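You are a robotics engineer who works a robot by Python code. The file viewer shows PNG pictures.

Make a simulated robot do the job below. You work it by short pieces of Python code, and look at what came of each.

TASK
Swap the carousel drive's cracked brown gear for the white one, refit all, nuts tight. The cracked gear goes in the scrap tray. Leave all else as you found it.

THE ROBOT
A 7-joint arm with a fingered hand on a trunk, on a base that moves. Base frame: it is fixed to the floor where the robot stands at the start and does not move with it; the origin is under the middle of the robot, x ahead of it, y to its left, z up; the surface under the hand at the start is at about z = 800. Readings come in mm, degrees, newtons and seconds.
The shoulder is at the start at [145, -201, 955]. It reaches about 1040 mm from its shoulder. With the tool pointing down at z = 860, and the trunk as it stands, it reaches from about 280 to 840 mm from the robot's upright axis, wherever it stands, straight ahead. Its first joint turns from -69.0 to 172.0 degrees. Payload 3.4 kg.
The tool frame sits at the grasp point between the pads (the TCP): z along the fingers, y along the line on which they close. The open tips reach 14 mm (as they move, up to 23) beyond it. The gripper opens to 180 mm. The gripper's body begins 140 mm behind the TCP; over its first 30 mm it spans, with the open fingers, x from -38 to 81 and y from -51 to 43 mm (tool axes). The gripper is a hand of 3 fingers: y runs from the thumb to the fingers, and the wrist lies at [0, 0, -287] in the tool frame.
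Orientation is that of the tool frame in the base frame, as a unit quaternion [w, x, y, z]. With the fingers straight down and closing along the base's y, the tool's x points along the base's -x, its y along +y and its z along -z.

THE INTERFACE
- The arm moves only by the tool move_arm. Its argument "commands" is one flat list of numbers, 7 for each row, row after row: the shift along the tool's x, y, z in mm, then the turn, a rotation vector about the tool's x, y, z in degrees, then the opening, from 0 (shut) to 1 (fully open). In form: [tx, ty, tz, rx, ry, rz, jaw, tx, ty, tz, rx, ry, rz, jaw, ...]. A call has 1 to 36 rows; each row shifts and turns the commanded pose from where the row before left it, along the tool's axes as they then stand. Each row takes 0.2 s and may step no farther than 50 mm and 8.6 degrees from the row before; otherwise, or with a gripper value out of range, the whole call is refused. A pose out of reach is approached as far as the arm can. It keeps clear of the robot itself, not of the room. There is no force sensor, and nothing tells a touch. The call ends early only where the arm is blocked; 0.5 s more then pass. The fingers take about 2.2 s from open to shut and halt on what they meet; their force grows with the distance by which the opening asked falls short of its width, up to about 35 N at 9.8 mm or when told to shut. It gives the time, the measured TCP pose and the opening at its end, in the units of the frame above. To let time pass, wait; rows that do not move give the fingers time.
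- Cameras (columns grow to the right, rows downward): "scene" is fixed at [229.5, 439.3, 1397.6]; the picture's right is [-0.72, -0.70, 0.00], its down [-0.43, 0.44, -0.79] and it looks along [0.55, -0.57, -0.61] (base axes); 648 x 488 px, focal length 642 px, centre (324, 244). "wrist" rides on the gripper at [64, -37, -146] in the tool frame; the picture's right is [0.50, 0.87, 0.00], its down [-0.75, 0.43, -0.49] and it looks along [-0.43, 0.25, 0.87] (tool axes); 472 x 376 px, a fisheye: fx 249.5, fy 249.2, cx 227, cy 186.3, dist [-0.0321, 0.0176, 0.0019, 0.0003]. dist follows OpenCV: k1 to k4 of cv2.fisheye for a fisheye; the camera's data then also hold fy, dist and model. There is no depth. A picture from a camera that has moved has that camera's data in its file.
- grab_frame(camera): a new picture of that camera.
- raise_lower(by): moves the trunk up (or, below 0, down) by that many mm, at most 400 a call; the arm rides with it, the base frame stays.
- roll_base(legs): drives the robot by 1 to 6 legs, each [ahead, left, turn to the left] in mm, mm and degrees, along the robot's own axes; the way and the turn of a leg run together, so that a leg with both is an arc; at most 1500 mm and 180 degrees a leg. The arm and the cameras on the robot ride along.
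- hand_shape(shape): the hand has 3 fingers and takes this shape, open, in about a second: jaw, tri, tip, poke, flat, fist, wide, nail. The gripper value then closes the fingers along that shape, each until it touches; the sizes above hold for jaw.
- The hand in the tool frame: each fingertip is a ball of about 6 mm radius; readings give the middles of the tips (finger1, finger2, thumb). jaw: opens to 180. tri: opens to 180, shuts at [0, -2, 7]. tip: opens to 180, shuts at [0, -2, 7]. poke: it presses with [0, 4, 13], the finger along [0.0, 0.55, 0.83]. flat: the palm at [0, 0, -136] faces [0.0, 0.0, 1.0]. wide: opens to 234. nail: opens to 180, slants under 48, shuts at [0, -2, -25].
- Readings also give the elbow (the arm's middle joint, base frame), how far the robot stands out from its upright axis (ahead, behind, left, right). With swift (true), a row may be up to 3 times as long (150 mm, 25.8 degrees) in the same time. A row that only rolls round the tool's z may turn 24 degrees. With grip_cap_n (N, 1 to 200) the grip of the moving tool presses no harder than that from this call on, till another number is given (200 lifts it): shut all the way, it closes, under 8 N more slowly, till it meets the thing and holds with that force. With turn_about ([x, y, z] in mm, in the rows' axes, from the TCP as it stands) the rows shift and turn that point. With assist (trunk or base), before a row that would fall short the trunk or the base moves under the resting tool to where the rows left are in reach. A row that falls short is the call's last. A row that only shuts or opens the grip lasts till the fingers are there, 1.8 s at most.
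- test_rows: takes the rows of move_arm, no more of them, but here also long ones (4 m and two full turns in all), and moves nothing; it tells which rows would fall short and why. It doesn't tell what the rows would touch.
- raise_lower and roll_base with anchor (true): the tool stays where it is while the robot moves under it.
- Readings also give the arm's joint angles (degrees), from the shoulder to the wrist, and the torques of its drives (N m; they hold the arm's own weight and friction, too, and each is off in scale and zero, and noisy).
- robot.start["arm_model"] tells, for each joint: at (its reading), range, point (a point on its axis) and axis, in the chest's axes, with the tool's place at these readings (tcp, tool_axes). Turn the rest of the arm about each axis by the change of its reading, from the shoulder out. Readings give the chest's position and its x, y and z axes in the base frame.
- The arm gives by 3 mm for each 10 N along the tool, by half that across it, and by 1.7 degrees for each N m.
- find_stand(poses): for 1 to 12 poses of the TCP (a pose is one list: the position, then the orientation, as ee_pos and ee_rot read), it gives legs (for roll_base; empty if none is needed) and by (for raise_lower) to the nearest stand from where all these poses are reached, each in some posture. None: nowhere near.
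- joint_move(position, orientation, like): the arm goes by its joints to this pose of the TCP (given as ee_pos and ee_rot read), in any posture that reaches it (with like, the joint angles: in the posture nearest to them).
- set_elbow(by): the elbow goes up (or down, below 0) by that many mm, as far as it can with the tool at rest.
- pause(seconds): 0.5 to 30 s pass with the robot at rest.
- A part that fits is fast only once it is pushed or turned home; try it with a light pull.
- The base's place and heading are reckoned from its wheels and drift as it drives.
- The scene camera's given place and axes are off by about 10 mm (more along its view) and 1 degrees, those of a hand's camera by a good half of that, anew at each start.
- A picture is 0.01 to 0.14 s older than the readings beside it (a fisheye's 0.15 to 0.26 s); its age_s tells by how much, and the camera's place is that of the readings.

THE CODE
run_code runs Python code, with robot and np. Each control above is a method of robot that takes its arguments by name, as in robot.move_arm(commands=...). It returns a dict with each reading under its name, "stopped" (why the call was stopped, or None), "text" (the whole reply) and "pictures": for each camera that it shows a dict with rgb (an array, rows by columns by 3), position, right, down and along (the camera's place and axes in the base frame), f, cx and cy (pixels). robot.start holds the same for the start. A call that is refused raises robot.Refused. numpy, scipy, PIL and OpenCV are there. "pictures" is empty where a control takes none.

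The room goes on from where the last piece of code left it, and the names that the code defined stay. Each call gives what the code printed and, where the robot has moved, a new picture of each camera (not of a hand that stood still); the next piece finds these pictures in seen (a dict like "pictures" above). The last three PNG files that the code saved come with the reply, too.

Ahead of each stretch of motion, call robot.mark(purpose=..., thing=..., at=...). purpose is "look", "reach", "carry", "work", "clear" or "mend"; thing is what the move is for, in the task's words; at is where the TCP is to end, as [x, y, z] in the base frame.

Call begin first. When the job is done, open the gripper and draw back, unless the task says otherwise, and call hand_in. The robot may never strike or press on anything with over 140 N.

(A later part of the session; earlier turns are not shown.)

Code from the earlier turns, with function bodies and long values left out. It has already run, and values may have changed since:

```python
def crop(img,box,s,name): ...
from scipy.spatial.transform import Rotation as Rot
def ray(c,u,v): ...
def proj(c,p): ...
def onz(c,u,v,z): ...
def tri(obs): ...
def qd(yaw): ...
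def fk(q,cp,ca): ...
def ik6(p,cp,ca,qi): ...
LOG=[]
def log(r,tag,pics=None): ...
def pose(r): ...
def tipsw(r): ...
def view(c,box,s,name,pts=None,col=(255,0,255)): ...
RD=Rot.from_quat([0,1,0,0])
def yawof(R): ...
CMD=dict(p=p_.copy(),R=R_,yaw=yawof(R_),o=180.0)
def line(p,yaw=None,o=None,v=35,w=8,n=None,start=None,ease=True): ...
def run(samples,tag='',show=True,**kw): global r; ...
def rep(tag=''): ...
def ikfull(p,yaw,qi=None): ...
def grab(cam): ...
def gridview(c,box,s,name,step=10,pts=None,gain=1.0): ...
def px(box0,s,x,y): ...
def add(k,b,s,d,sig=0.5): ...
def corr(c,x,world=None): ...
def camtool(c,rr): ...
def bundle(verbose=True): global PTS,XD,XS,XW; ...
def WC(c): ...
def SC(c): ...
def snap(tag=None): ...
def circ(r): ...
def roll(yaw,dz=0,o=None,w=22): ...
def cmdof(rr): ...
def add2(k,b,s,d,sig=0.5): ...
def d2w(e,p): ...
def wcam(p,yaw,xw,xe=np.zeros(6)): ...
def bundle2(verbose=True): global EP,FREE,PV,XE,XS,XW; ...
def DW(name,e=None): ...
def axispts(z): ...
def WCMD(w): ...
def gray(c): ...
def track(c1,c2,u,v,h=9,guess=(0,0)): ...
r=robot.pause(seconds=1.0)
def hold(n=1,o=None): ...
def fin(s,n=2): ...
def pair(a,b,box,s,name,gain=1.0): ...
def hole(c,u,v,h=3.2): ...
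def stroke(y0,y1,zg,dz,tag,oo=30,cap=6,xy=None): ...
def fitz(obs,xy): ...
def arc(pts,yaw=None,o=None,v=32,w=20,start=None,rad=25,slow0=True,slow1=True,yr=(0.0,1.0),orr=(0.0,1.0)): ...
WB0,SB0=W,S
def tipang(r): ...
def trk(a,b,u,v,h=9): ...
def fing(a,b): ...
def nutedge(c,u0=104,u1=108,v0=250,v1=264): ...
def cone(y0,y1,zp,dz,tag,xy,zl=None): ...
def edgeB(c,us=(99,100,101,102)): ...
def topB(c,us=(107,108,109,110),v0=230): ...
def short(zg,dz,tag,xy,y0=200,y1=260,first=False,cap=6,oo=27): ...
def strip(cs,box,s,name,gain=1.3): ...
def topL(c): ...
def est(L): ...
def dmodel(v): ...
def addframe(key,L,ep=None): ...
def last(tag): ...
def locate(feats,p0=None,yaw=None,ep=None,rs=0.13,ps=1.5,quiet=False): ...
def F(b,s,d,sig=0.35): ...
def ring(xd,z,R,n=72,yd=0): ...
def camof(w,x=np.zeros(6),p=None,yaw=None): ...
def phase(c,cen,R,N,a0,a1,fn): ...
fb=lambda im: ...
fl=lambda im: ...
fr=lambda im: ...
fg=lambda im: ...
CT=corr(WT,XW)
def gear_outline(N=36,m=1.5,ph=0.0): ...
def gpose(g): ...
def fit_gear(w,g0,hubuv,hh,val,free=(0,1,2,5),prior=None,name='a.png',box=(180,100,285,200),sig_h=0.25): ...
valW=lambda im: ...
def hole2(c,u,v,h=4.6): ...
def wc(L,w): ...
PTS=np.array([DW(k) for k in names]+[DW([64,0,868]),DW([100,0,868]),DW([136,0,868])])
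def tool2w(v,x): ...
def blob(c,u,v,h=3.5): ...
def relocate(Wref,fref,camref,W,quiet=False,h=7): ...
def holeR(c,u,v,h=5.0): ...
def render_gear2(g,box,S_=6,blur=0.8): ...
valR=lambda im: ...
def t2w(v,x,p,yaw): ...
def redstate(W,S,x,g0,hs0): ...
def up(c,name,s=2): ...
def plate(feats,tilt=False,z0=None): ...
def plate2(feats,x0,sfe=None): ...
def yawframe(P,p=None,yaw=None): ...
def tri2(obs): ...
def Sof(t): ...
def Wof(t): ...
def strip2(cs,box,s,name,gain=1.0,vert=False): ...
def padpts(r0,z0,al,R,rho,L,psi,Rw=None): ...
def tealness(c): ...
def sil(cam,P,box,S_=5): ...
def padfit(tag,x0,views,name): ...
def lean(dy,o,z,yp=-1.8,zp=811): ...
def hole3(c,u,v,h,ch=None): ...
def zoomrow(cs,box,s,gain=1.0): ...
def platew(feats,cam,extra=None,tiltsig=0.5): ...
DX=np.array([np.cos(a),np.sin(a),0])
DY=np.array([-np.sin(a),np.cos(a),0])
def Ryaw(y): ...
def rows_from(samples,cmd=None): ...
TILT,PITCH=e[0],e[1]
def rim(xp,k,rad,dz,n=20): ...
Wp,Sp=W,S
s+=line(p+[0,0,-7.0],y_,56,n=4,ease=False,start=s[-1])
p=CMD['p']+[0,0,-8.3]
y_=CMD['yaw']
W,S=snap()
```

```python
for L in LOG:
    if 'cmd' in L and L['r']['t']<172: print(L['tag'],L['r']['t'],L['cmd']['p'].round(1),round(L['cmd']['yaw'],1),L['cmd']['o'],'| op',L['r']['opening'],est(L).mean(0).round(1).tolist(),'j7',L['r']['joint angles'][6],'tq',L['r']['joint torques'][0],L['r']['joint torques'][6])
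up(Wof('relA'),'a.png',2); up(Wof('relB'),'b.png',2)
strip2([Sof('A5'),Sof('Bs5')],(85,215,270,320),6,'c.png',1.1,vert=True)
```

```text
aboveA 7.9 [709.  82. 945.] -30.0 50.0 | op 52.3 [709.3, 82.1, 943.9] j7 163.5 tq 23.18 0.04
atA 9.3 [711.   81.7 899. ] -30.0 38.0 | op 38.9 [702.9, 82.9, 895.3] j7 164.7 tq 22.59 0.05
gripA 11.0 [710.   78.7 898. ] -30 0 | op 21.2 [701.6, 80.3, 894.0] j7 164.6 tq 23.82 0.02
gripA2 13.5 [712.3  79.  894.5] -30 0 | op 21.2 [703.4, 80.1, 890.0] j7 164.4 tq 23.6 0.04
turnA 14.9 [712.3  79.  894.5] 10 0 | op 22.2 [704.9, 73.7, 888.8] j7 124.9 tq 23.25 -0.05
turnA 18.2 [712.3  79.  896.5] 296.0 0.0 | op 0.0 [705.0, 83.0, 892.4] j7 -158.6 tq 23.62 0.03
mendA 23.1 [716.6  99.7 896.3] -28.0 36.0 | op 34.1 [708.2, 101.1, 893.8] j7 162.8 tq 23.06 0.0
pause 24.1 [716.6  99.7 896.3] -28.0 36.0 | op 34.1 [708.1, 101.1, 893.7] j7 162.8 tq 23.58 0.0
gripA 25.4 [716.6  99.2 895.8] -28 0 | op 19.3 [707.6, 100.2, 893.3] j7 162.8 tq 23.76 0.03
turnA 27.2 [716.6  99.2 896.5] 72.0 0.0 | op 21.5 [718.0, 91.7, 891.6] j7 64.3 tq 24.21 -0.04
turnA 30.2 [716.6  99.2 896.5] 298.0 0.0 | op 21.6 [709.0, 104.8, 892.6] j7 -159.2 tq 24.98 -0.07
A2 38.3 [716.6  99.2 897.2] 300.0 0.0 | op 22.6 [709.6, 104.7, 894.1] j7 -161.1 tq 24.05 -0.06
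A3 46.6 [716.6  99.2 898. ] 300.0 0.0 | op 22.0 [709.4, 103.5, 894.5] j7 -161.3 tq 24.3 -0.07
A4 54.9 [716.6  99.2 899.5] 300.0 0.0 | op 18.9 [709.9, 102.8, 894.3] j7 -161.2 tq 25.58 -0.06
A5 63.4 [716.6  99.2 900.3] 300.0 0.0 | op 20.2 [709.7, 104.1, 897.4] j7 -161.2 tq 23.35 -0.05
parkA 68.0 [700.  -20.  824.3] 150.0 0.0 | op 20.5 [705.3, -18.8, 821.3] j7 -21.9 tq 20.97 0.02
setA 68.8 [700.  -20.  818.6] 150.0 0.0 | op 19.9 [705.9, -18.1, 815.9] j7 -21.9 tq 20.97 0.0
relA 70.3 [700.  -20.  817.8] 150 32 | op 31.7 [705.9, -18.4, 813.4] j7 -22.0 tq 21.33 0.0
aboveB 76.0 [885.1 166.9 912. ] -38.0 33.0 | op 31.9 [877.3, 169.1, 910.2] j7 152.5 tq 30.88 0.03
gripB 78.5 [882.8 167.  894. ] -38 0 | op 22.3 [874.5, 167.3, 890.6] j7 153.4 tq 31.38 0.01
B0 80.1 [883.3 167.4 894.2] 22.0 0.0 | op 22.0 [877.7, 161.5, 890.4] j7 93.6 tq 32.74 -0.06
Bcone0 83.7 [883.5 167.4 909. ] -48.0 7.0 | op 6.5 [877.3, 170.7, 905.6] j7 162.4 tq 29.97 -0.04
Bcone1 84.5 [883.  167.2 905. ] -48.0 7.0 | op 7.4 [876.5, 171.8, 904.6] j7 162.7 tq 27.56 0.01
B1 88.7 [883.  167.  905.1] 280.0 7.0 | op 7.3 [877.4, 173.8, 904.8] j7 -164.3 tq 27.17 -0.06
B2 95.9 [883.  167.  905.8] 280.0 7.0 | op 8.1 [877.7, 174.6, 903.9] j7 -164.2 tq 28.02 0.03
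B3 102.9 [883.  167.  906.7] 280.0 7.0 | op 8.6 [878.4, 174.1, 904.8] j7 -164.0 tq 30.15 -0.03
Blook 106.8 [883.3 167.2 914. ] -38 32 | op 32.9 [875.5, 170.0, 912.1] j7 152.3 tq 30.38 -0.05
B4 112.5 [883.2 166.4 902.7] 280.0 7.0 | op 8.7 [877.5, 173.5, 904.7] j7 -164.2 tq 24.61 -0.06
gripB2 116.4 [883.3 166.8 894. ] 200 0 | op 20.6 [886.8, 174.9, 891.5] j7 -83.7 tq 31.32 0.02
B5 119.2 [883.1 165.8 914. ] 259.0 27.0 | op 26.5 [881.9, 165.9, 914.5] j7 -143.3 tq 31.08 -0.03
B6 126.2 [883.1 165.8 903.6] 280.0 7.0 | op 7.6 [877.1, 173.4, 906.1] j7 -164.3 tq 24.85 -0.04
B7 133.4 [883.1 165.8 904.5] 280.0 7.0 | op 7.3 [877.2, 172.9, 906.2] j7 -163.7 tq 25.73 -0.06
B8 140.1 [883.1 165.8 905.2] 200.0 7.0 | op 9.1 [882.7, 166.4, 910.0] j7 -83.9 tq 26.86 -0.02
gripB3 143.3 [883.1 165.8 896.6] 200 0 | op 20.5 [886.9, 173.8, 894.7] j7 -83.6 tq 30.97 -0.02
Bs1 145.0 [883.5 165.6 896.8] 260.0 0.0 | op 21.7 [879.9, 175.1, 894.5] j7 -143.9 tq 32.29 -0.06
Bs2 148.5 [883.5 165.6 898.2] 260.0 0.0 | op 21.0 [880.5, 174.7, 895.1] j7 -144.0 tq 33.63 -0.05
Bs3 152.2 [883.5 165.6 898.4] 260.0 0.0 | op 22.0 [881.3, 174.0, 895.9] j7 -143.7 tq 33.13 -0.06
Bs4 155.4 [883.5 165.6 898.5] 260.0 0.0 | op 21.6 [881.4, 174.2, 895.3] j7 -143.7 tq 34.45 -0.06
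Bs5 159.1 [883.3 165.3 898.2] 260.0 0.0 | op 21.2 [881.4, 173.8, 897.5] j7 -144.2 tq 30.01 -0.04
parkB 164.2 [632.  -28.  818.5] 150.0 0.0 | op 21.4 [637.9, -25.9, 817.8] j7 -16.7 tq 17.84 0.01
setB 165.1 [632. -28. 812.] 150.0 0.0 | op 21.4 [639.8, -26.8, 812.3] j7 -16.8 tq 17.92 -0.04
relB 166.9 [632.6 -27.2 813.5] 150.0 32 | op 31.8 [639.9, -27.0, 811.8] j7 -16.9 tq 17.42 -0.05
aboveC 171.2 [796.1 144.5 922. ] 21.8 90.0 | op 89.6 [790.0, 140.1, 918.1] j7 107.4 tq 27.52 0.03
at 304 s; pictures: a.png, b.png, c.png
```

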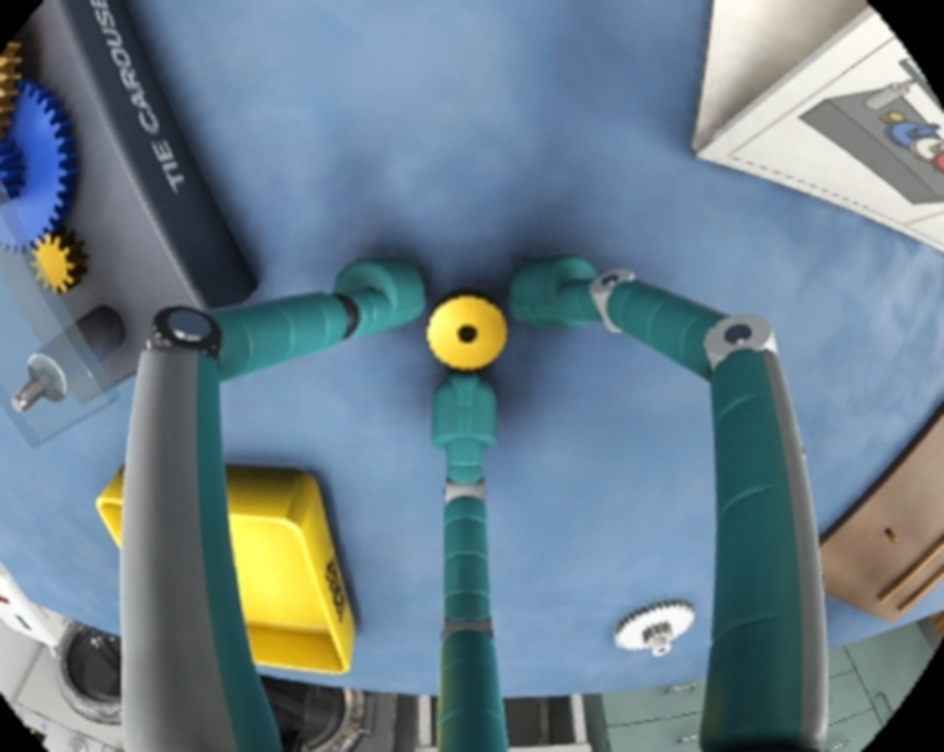

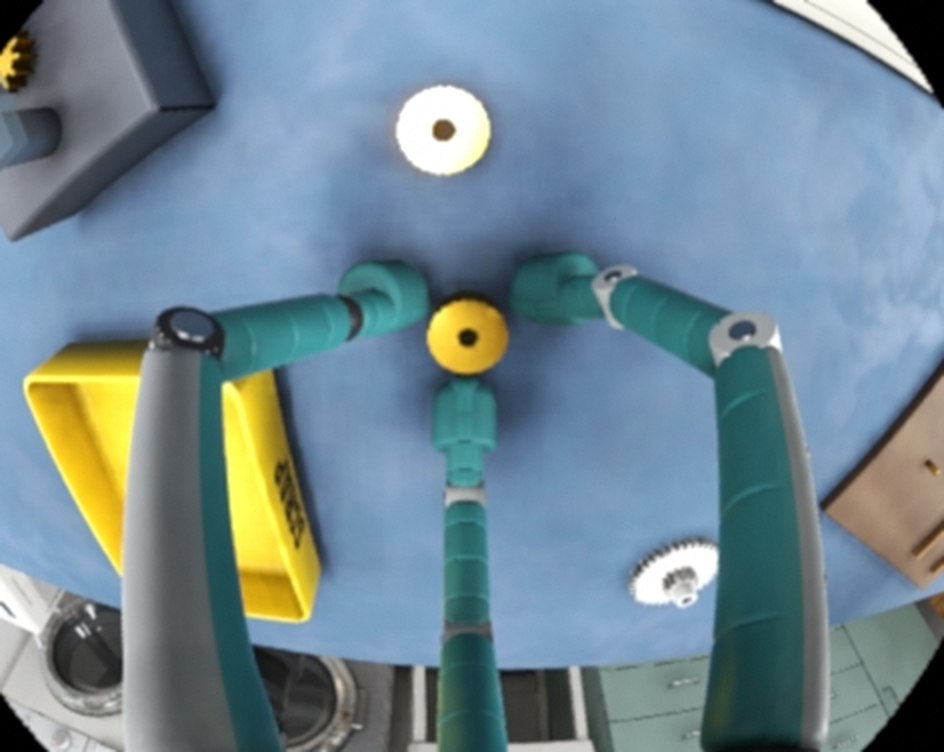

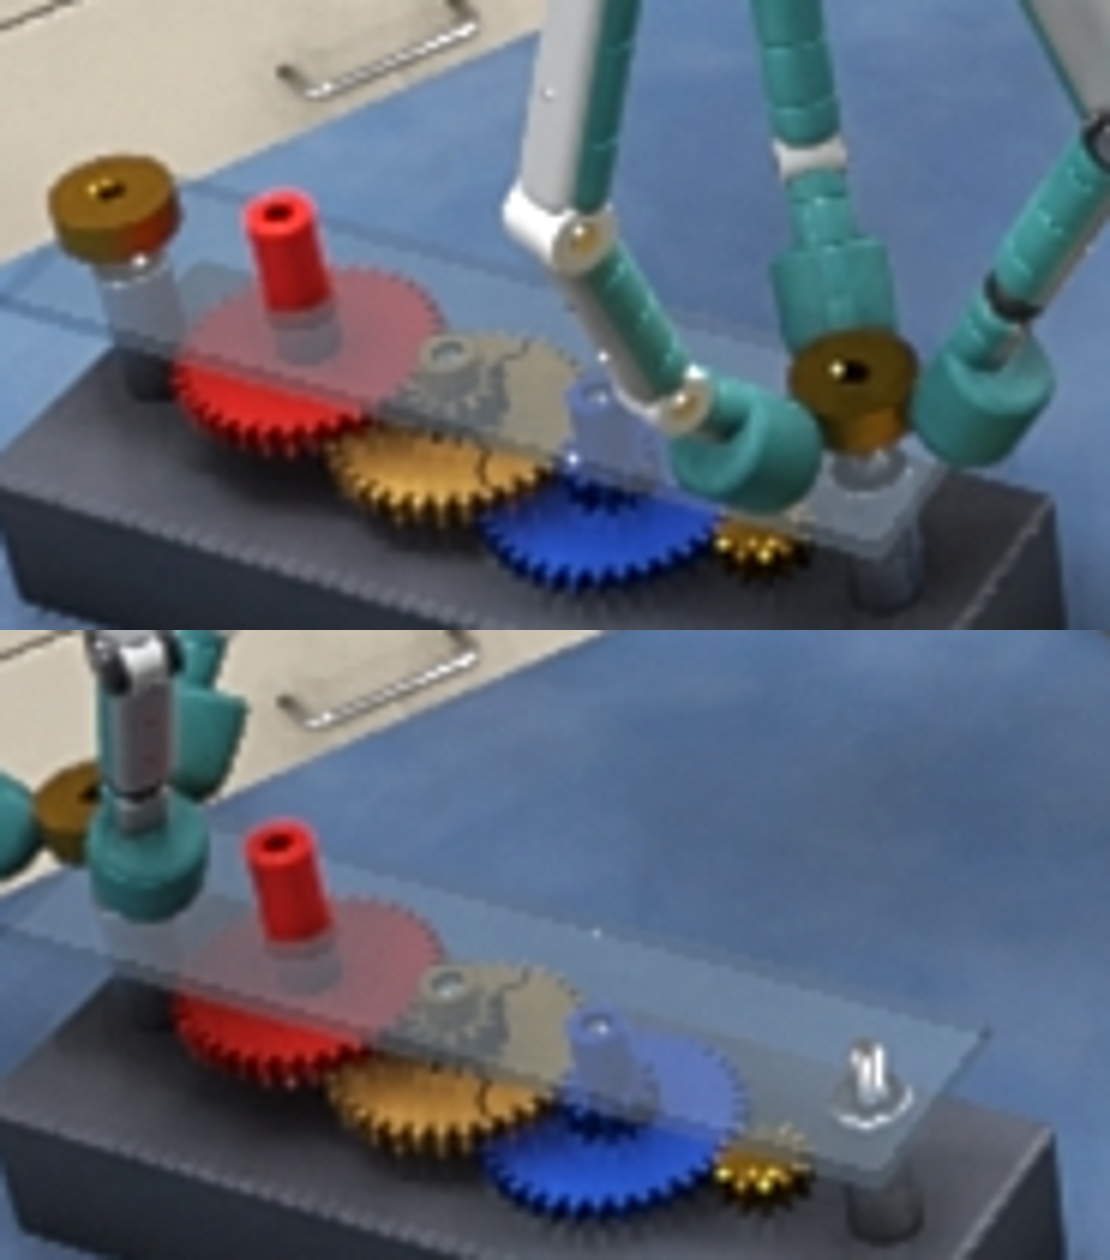

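```python
p=CMD['p'].copy(); T0,P0_=TILT,PITCH
tgt=np.array([700.3,-19.7,816.3])
robot.mark(purpose='reach',thing='nut',at=tgt.tolist())
s0=line(p+[0,0,24],CMD['yaw'],84,n=2,ease=False)
s1=arc([p+[0,0,50],[702,-17,900],tgt],150,35,v=30,w=8.2,rad=30,yr=(0.1,0.88),orr=(0.15,0.7),start=s0[-1])
TILT=PITCH=0.0
s=[(*q,Rot.from_euler('xyz',[T0,P0_,q[1]],degrees=True)*RD) for q in s0]
for i,q in enumerate(s1):
    k=max(0,1-(i+1)/9); s.append((*q,Rot.from_euler('xyz',[T0*k,P0_*k,q[1]],degrees=True)*RD))
rows=np.array(rows_from(s)[0]); print(len(s),np.linalg.norm(rows[:,:3],axis=1).max(),np.linalg.norm(rows[:,3:6],axis=1).max())
for q in s[:14]: print(q[0].round(0),round(q[1]),round(q[2]))
```

```text
22 21.00380917833715 8.241359111214607
[796. 142. 895.] 22 84
[796. 142. 907.] 22 84
[796. 142. 909.] 22 84
[796. 142. 914.] 22 84
[795. 141. 923.] 31 84
[790. 132. 929.] 39 80
[783. 120. 928.] 47 75
[774. 106. 925.] 55 71
[765.  90. 922.] 63 66
[755.  73. 919.] 72 62
[745.  56. 915.] 80 57
[735.  38. 911.] 88 53
[724.  20. 908.] 96 48
[714.   3. 904.] 104 44
at 304 s; pictures: none, as the robot has not moved
```

```python
run(fin(s,2),'atNutA')
W,S=snap(); print(est(LOG[-1]))
def holeN(c,u,v,h=3.9):
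    g=np.asarray(c['rgb'],float)[...,0]
    for _ in range(6):
        yy,xx=np.mgrid[int(v)-9:int(v)+11,int(u)-9:int(u)+11]; d=np.hypot((xx-u),(yy-v)); m=np.clip(h+2.5-d,0,1)
        bg=np.median(g[yy,xx][(d>h+2)&(d<h+4.5)]); lo=np.percentile(g[yy,xx][d<3],30); w=np.clip((0.8*bg+0.2*lo-g[yy,xx])/(0.5*(bg-lo)),0,1)*m
        u,v=(w*xx).sum()/w.sum(),(w*yy).sum()/w.sum()
    return np.array([u,v])
hN=holeN(W,233,167); print(hN,holeN(Wof('relA'),233,167),holeN(Wof('relB'),233,168.5),holeN(Wof('gripA'),232,170))
strip2([Wof('relA'),Wof('relB'),W],(190,120,280,210),5.5,'a.png')
strip2([Sof('relA'),S],(270,245,360,320),8,'b.png')
```

```text
atNutA t=308.8 pos=[697.7 -18.3 815.5] err=[-2.64  1.43 -0.79] yaw=149.9/150.0 tilt=[-0.08, 0.14] open=36.1 j=[98.1, 56.0, -83.5, 94.8, -91.5, 94.4, -21.6]
   tq=[20.97, 1.41, 10.12, 0.07, 0.8, -0.07, 0.04] tips=[[20.2, 12.0, 7.2], [-20.4, 12.2, 5.9], [-0.3, -23.2, 6.6]]
[[697.7  -18.3  815.5 ]
 [699.31 -19.81 814.9 ]]
[231.97 168.04] [233.36 166.49] [233.74 168.43] [230.16 170.89]
at 309 s; pictures: scene, wrist, a.png, b.png
```

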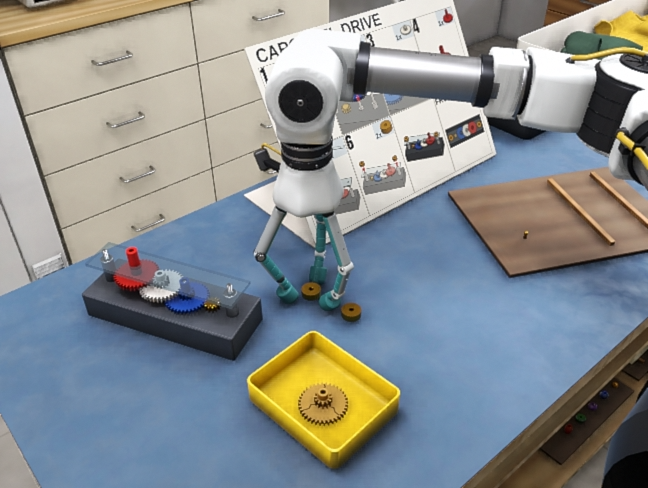

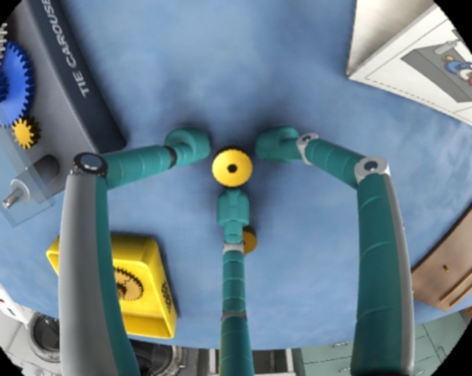

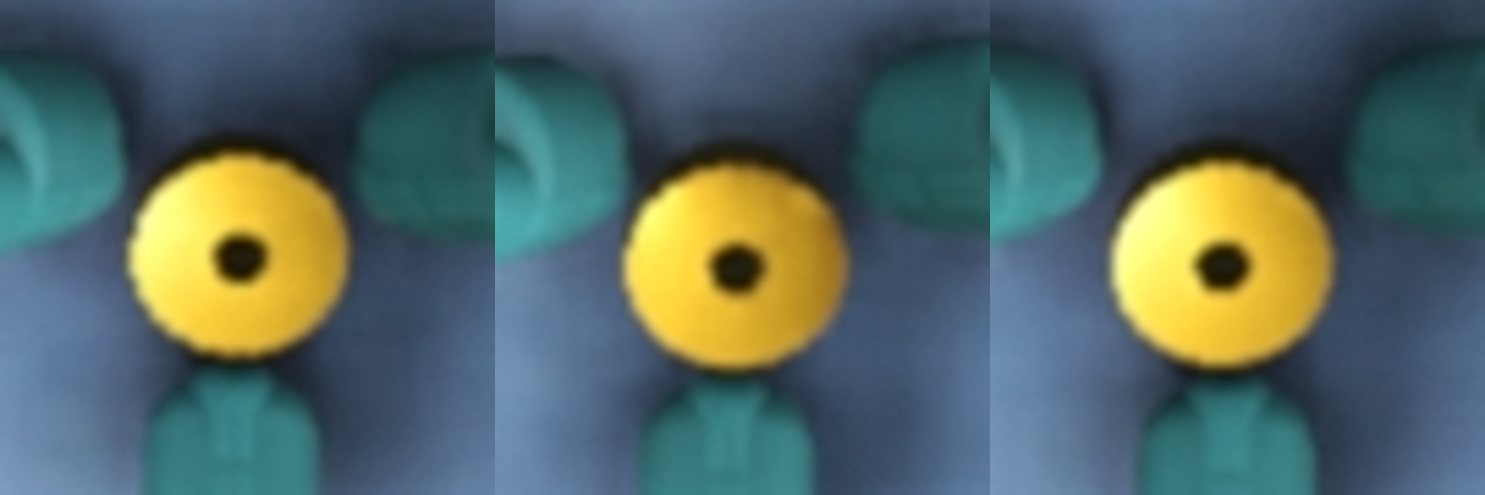

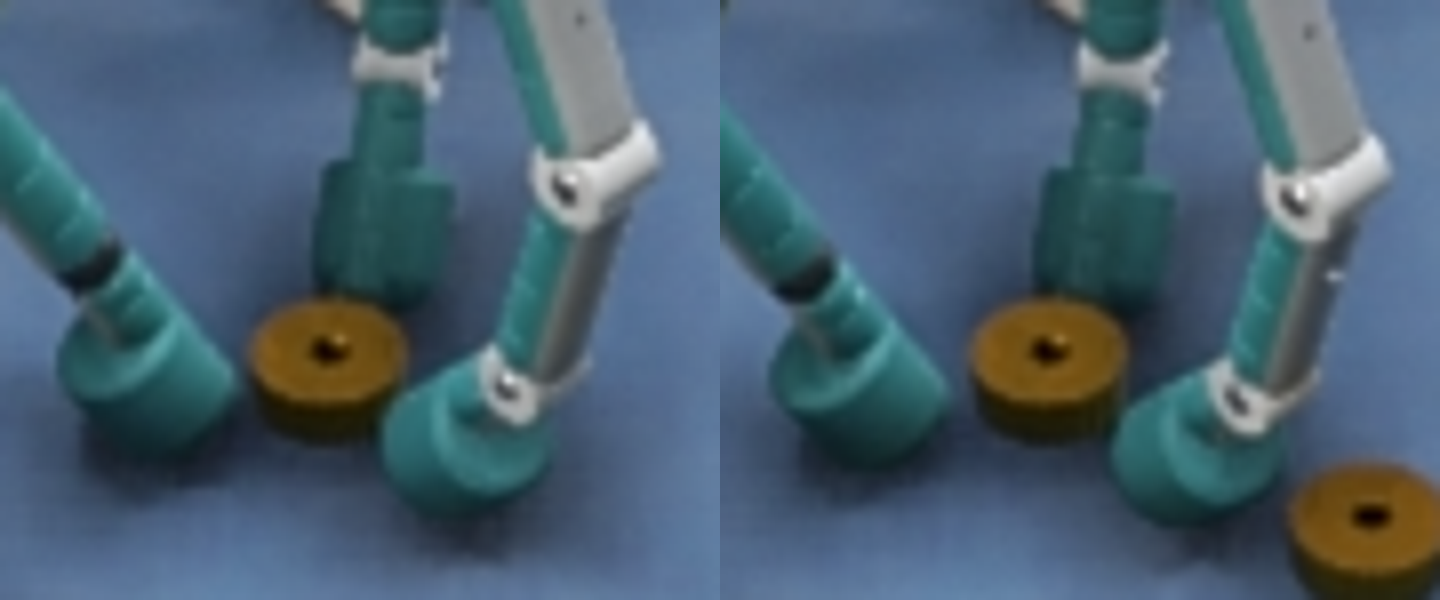

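```python
a1=onz(CT,*hN,5.3); print(a1)
d=Ryaw(CMD['yaw']).apply([a1[0],a1[1]-0.3,0]); p=CMD['p']+[d[0],d[1],-0.7]
robot.mark(purpose='reach',thing='nut',at=p.tolist())
run(fin([(p,150,31),(p,150,0)],1),'gripNA',grip_cap_n=5)
W,S=snap(); WgNA=W; hN=holeN(W,232.3,168.5); print(hN,onz(CT,*hN,4.8),circ(r))
strip2([W],(190,120,280,210),7,'a.png')
```

```text
[0.08 0.12 5.3 ]
gripNA t=310.1 pos=[697.6 -18.2 815.3] err=[-2.93  1.4  -0.29] yaw=149.9/150.0 tilt=[-0.08, 0.14] open=26.9 j=[98.1, 56.0, -83.5, 94.8, -91.5, 94.3, -21.5]
   tq=[21.61, 0.95, 10.24, -0.08, 0.92, 0.03, -0.01] tips=[[14.1, 7.6, 6.9], [-13.5, 8.5, 6.4], [-0.1, -18.3, 6.3]]
[231.91 167.99] [ 0.28 -0.06  4.8 ] (array([-0.01, -1.51, 16.79]), array([0.74, 1.31, 0.  ]))
at 310 s; pictures: scene, wrist, a.png
```

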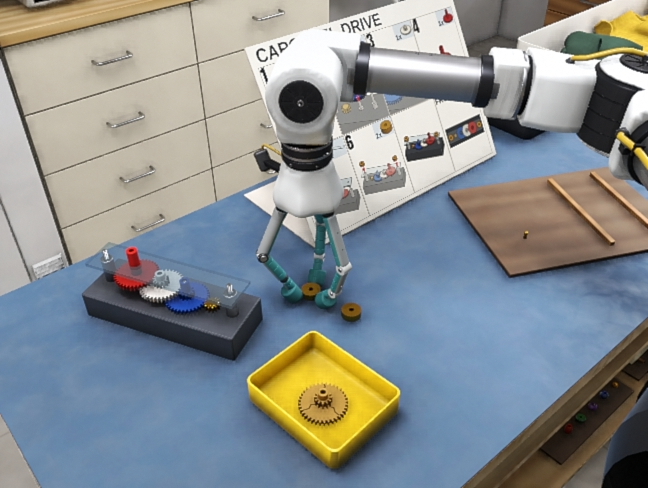

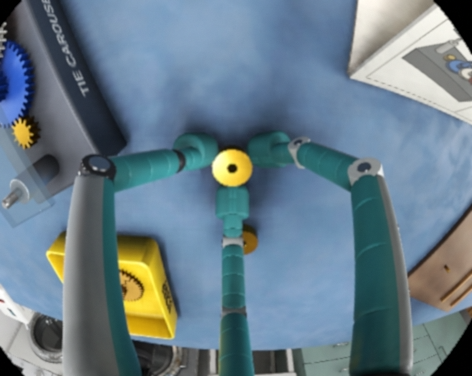

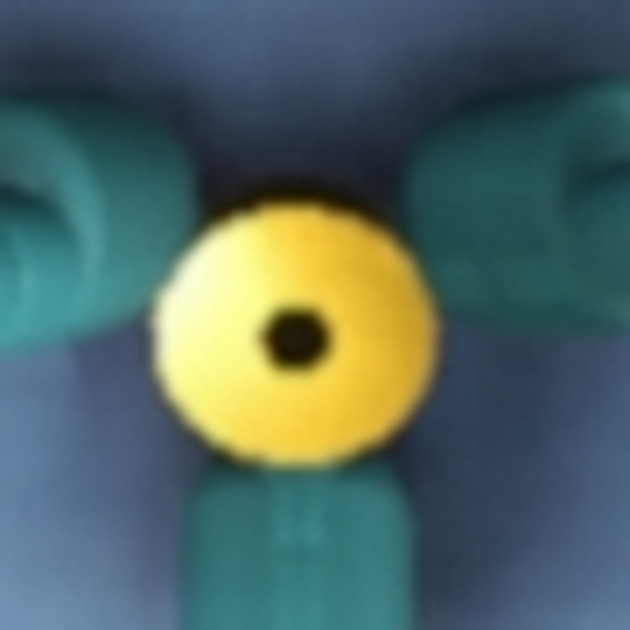

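```python
robot.mark(purpose='carry',thing='nut',at=[717,99.4,899.5])
p=CMD['p'].copy()
run(fin([(p,150,0)]*2+line(p+[0,0,14],n=3),2),'liftNA',grip_cap_n=6)
W,S=snap(); hN=holeN(W,232.3,168.5); print(hN,circ(r))
strip2([WgNA,W],(190,120,280,210),7,'a.png')
strip2([Sof('atNutA'),S],(270,245,360,320),8,'b.png')
```

```text
liftNA t=311.6 pos=[698.1 -17.6 829. ] err=[-2.41  2.01 -0.59] yaw=149.9/150.0 tilt=[-0.08, 0.14] open=27.0 j=[99.1, 55.7, -82.8, 94.6, -90.8, 95.8, -21.4]
   tq=[22.12, 0.16, 10.43, -0.48, 0.94, 0.09, -0.03] tips=[[14.1, 7.6, 6.9], [-13.5, 8.5, 6.4], [-0.1, -18.3, 6.3]]
[231.87 167.97] (array([-0.01, -1.51, 16.79]), array([0.74, 1.31, 0.  ]))
at 312 s; pictures: scene, wrist, a.png, b.png
```

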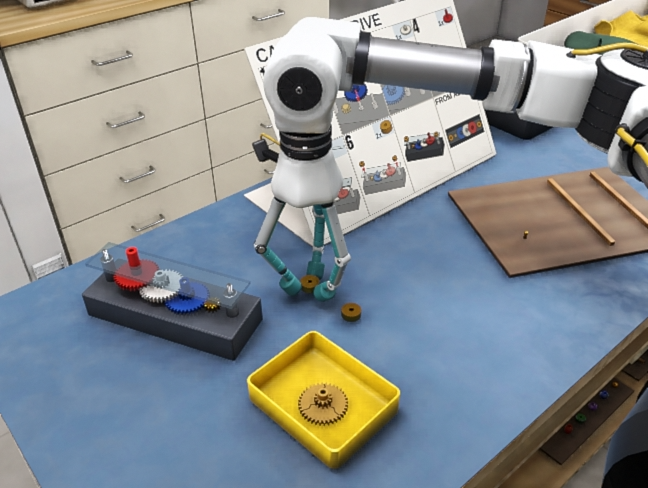

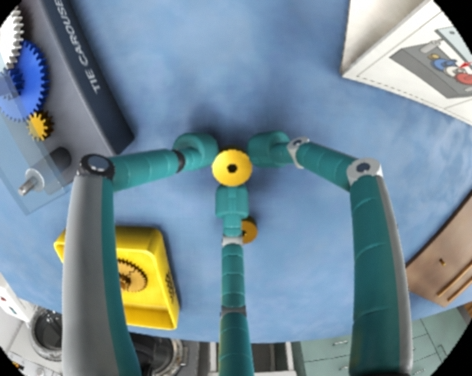

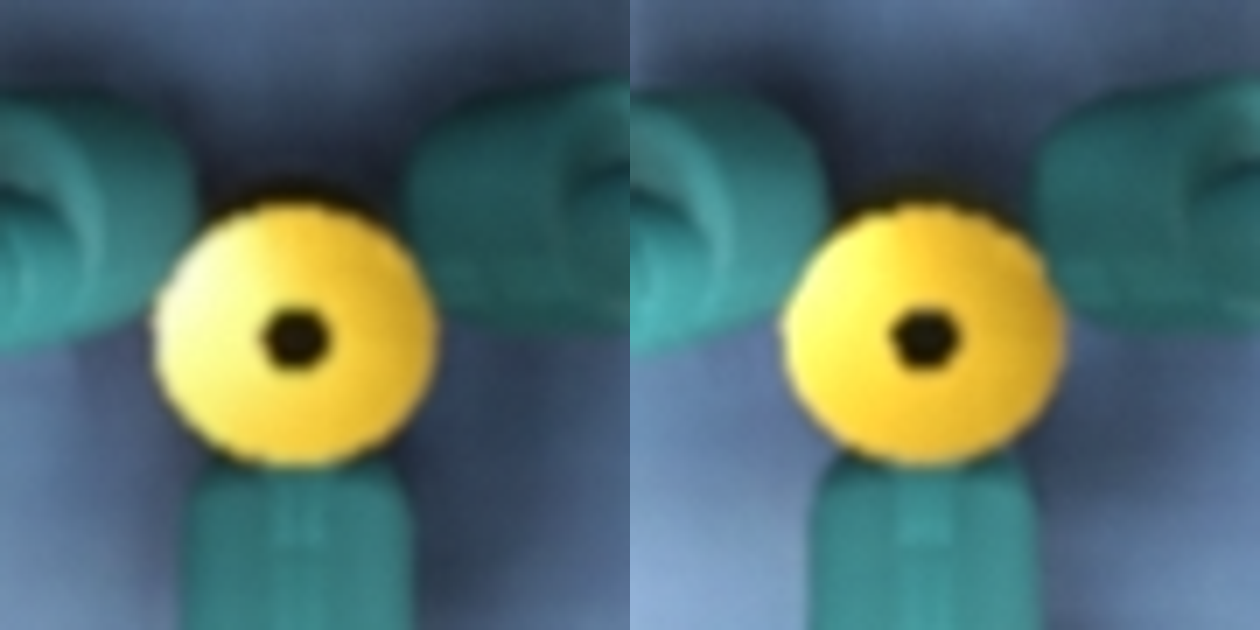

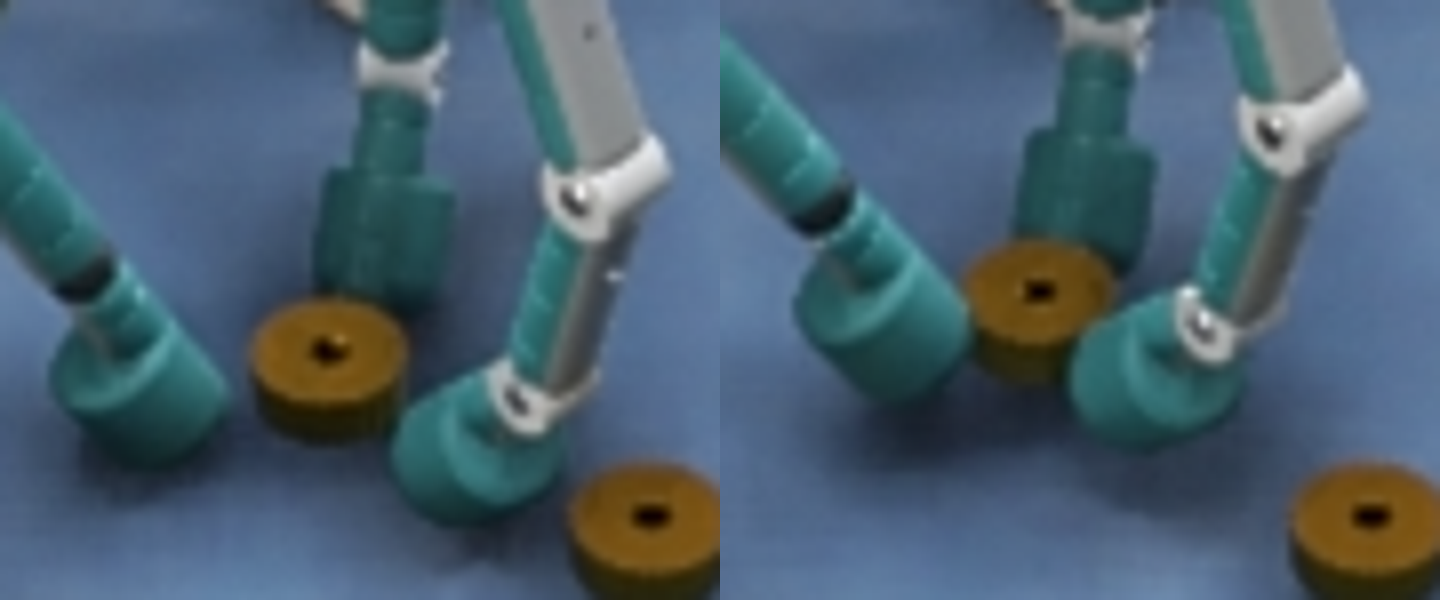

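```python
yaw=296
d=Ryaw(yaw).apply([0.28,-0.06,0]); tgt=np.r_[DW('sA')[:2]-d[:2]-[0.3,0.4],908.0]; print(tgt)
p=CMD['p']
s=arc([[p[0]+1,p[1]+6,918],[tgt[0],tgt[1]-2,922],tgt],yaw,0,v=30,w=8.3,rad=35,yr=(0.03,0.95)); print(len(s))
print([(q[0].round(0).tolist()) for q in s if 25<q[0][1]<95])
run(fin(s,2),'aboveSA')
W,S=snap(); WaSA,SaSA=W,S; hN=holeN(W,232.3,168.5); print(hN,est(LOG[-1]))
gridview(WCMD(W),(100,40,380,300),4,'a.png',pts=np.vstack([PTS,DW('red')]+[DW(k) for k in ('cnp','cnm','cfp','cfm')]))
gridview(SC(S),(190,235,275,320),11,'b.png',gain=1.15,pts=np.array([DW([0,0,z]) for z in (875.5,884.8,903.2)]))
```

```text
[717.03  98.76 908.  ]
20
[[709.0, 38.0, 920.0], [711.0, 51.0, 920.0], [712.0, 64.0, 921.0], [714.0, 76.0, 921.0], [716.0, 86.0, 920.0], [717.0, 95.0, 919.0]]
aboveSA t=316.1 pos=[715.   98.9 908.6] err=[-2.01  0.17  0.65] yaw=-63.9/296.0 tilt=[-0.12, -0.19] open=26.0 j=[104.7, 39.6, -79.4, 88.9, -87.8, 103.2, -156.5]
   tq=[24.26, 0.18, 10.43, -0.78, 1.03, 0.04, -0.02] tips=[[14.1, 7.6, 6.9], [-13.5, 8.5, 6.4], [-0.1, -18.3, 6.3]]
[231.51 167.84] [[715.    98.9  908.6 ]
 [714.28  99.24 906.4 ]]
at 316 s; pictures: scene, wrist, a.png, b.png
```

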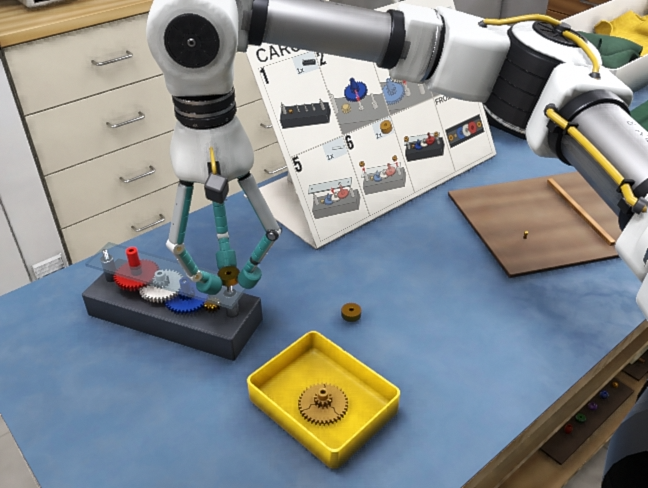

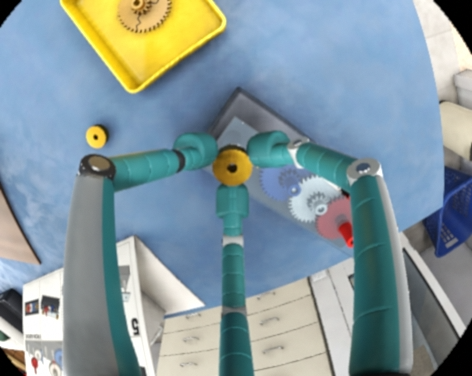

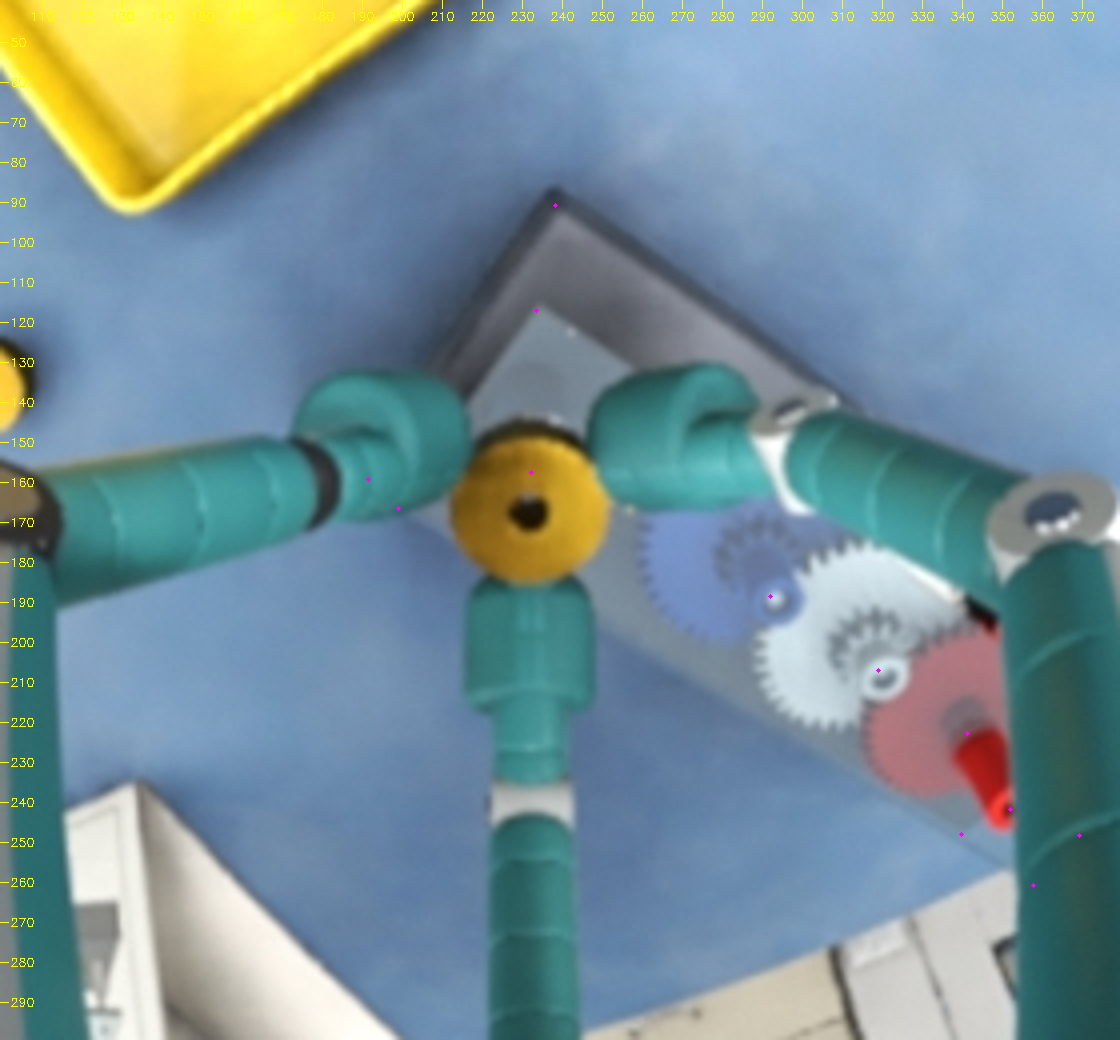

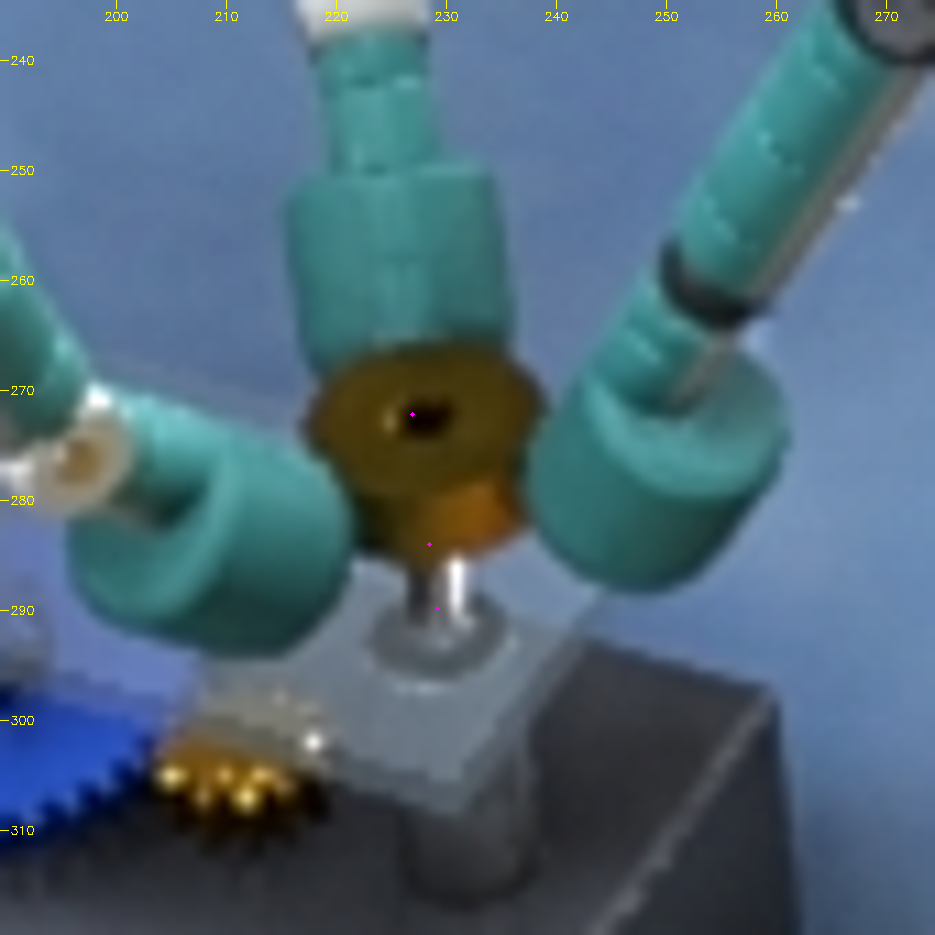

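```python
b0=(100,40)
fSA=F(b0,4,{(64,0,868):(775,600),(100,0,868):(884,679),'bnp':(556,186)},0.35)
def nutscene(S,u,v):
    """middle of the nut's top face in the scene picture, from its dark hole"""
    return hole(S,u,v)
def trinut(W,S,cam,hs0):
    hw=holeN(W,232,169); hs=nutscene(S,*hs0); o1,d1=ray(SC(S),*hs); o2,d2=ray(cam,*hw); t=np.linalg.lstsq(np.c_[d1,-d2],o2-o1,rcond=None)[0]
    return hw,hs,o1+t[0]*d1,o2+t[1]*d2
fSA.pop('bnp'); fSA[(*(np.array([(DW('bnp')-DW([0,0,0]))@DX,(DW('bnp')-DW([0,0,0]))@DY])),796.0)]=(*px(b0,4,556,186),0.35)
xSA=locate(fSA); camSA=wcam(CMD['p'],CMD['yaw'],XW,xSA)
print('now',trinut(WaSA,SaSA,camSA,(228,272.6)))
for t,v in (('A2',279.3),('A3',278.7),('A4',278.1),('A5',277.6)):
    L=last(t); w=Wof(t); cm=wcam(L['cmd']['p'],L['cmd']['yaw'],XW); f_={}
    for k,val in fSA.items():
        P=DW(np.array(k)); gs=proj(cm,P)-proj(camSA,P); f_[k]=(*(np.array(val[:2])+gs),0.35)
        if k[2]==796.0: d=track(WaSA,w,val[0],val[1],6,guess=tuple(gs)); f_[k]=(val[0]+d[0],val[1]+d[1],0.35)
        if k[0]==64: f_[k]=(*blob(w,*f_[k][:2],3),0.35)
    f_={k:v for k,v in f_.items() if k[0]!=100}
    x=locate(f_,L['cmd']['p'],L['cmd']['yaw'],quiet=True); cm=wcam(L['cmd']['p'],L['cmd']['yaw'],XW,x)
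    print(t,x[:3],*trinut(w,Sof(t),cm,(227.8,v)))
f_={k:v for k,v in fSA.items() if k[0]!=100}; f_[(64,0,868)]=(*blob(WaSA,*fSA[(64,0,868)][:2],3),0.35); x=locate(f_)
print('now',*trinut(WaSA,SaSA,wcam(CMD['p'],CMD['yaw'],XW,x),(228,272.6)))
strip2([Wof('A3'),WaSA],(195,70,335,225),5,'a.png')
strip2([Sof('A3'),SaSA],(205,255,255,305),14,'b.png',1.4)
```

```text
locate off [-0.6, -1.13, -1.71, -0.06, 0.04, 0.33] res [0.3, 0.2, -0.1, -0.9, -0.2, 0.1]
now (array([231.51, 167.84]), array([228.36, 272.69]), array([715.91,  98.38, 902.51]), array([715.57,  97.92, 902.48]))
A2 [-0.37  0.88  0.08] [230.46 170.48] [228.16 279.36] [717.97  98.45 890.98] [717.78  98.21 890.95]
A3 [ 0.09  0.4  -1.28] [231.37 170.67] [228.04 278.93] [718.18  98.4  891.49] [718.22  98.44 891.5 ]
A4 [ 0.21 -0.59 -1.74] [232.01 169.55] [227.84 278.29] [718.08  98.62 892.71] [717.78  98.26 892.66]
A5 [0.05 0.37 0.73] [232.72 168.72] [227.06 276.63] [716.96 100.2  896.92] [716.91 100.14 896.92]
locate off [-0.85, -1.16, -0.36, -0.05, 0.01, 0.21] res [0.1, -0.1, -0.2, 0.1]
now [231.51 167.84] [228.36 272.69] [716.51  97.97 901.91] [716.09  97.42 901.88]
at 316 s; pictures: a.png, b.png
```

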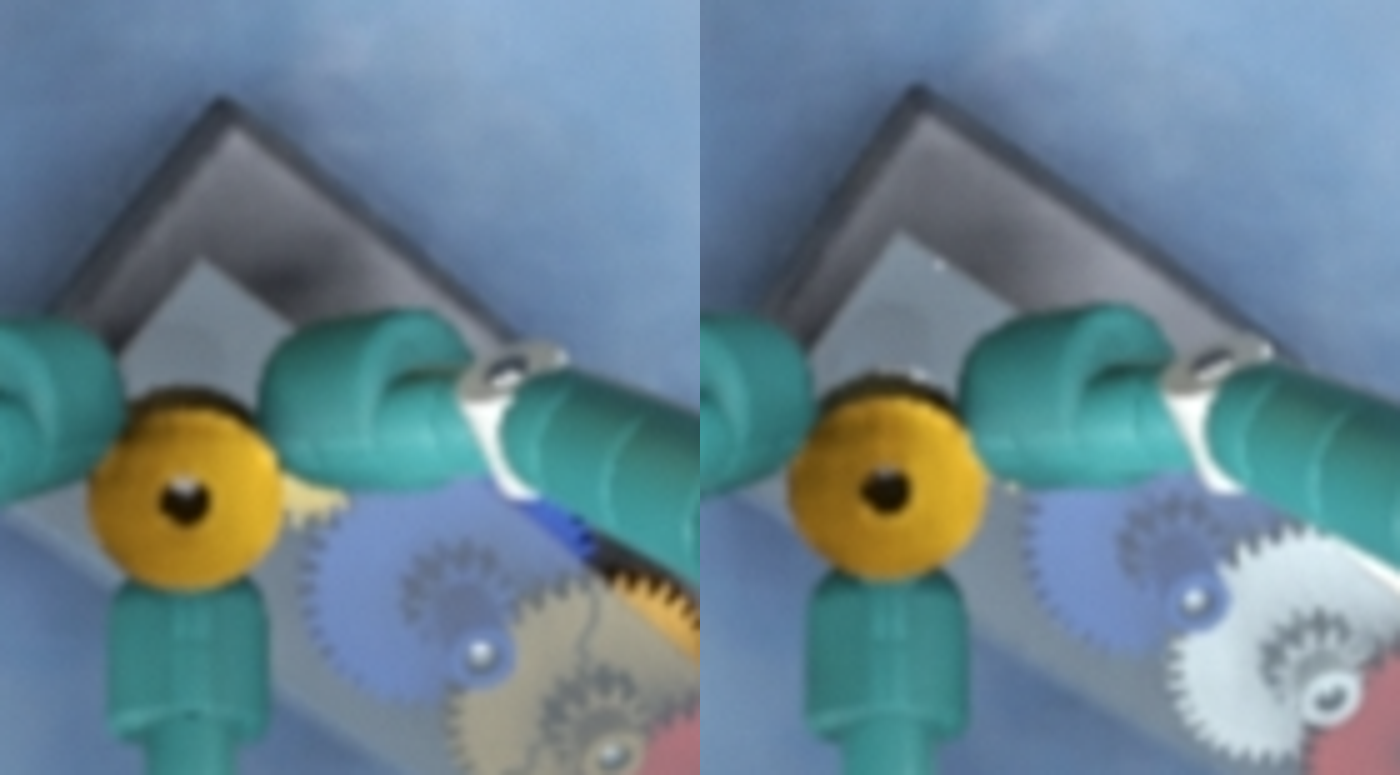

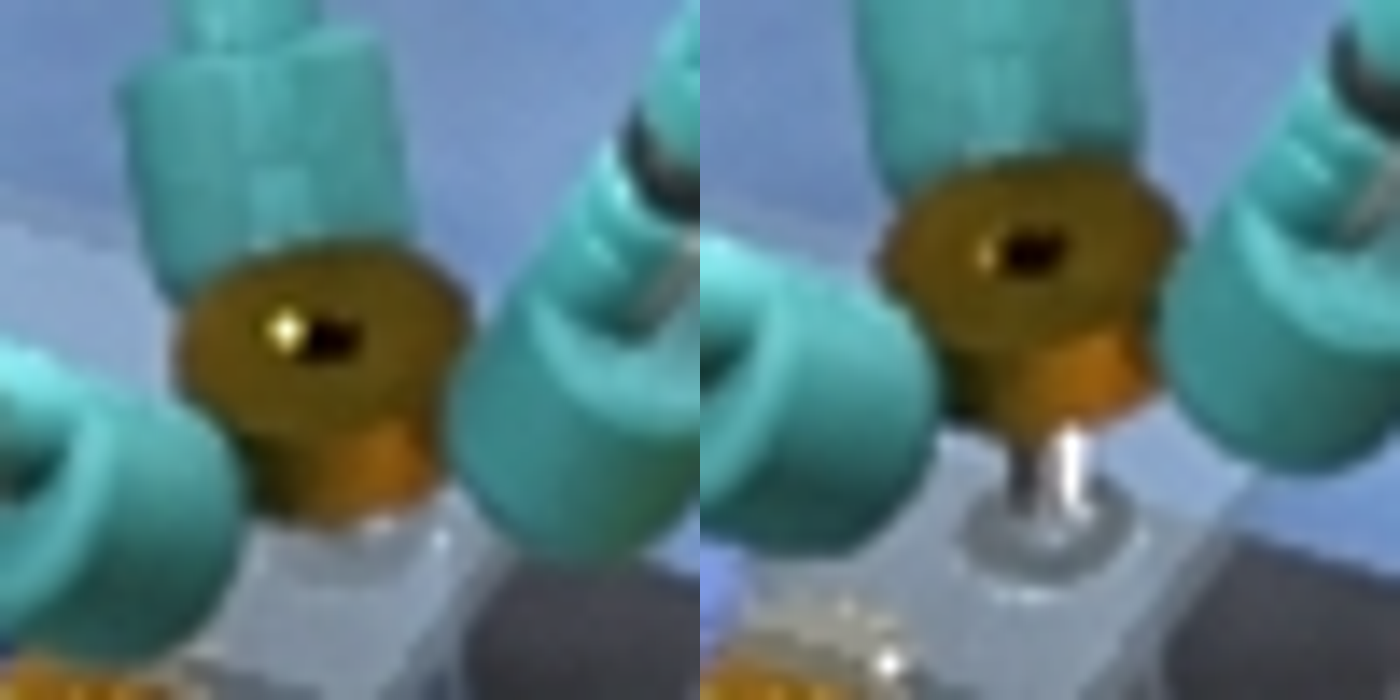

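```python
p=CMD['p']+[1.55,0.95,-2.3]
robot.mark(purpose='work',thing='nut',at=[p[0],p[1],899])
run(fin(line(p,n=2,ease=False),3),'tipSA')
W,S=snap()
def locA(W):
    cm=WCMD(W); f_={}
    for k,val in fSA.items():
        P=DW(np.array(k)); gs=proj(cm,P)-proj(camSA,P)
        if k[2]==796.0: d=track(WaSA,W,val[0],val[1],6,guess=tuple(gs)); f_[k]=(val[0]+d[0],val[1]+d[1],0.35)
        if k[0]==64: f_[k]=(*blob(W,*(np.array(val[:2])+gs),3),0.35)
    x=locate(f_); return x,wcam(CMD['p'],CMD['yaw'],XW,x)
x,cm=locA(W); print(*trinut(W,S,cm,(227.2,274)))
strip2([SaSA,S],(205,255,255,305),14,'b.png',1.4)
```

```text
tipSA t=317.2 pos=[716.1  99.6 904. ] err=[-2.44 -0.1  -1.65] yaw=-63.9/296.0 tilt=[-0.16, -0.04] open=26.0 j=[104.4, 39.4, -79.5, 88.7, -87.9, 103.0, -156.6]
   tq=[24.88, 0.24, 10.16, -0.54, 0.98, 0.04, 0.0] tips=[[14.1, 7.6, 6.9], [-13.5, 8.5, 6.4], [-0.1, -18.3, 6.3]]
locate off [-0.4, -1.2, -1.83, -0.07, 0.0, 0.77] res [0.2, -0.3, -0.3, 0.3]
[231.57 167.8 ] [226.91 274.18] [717.91  99.3  899.62] [717.49  98.74 899.58]
at 317 s; pictures: scene, wrist, b.png
```

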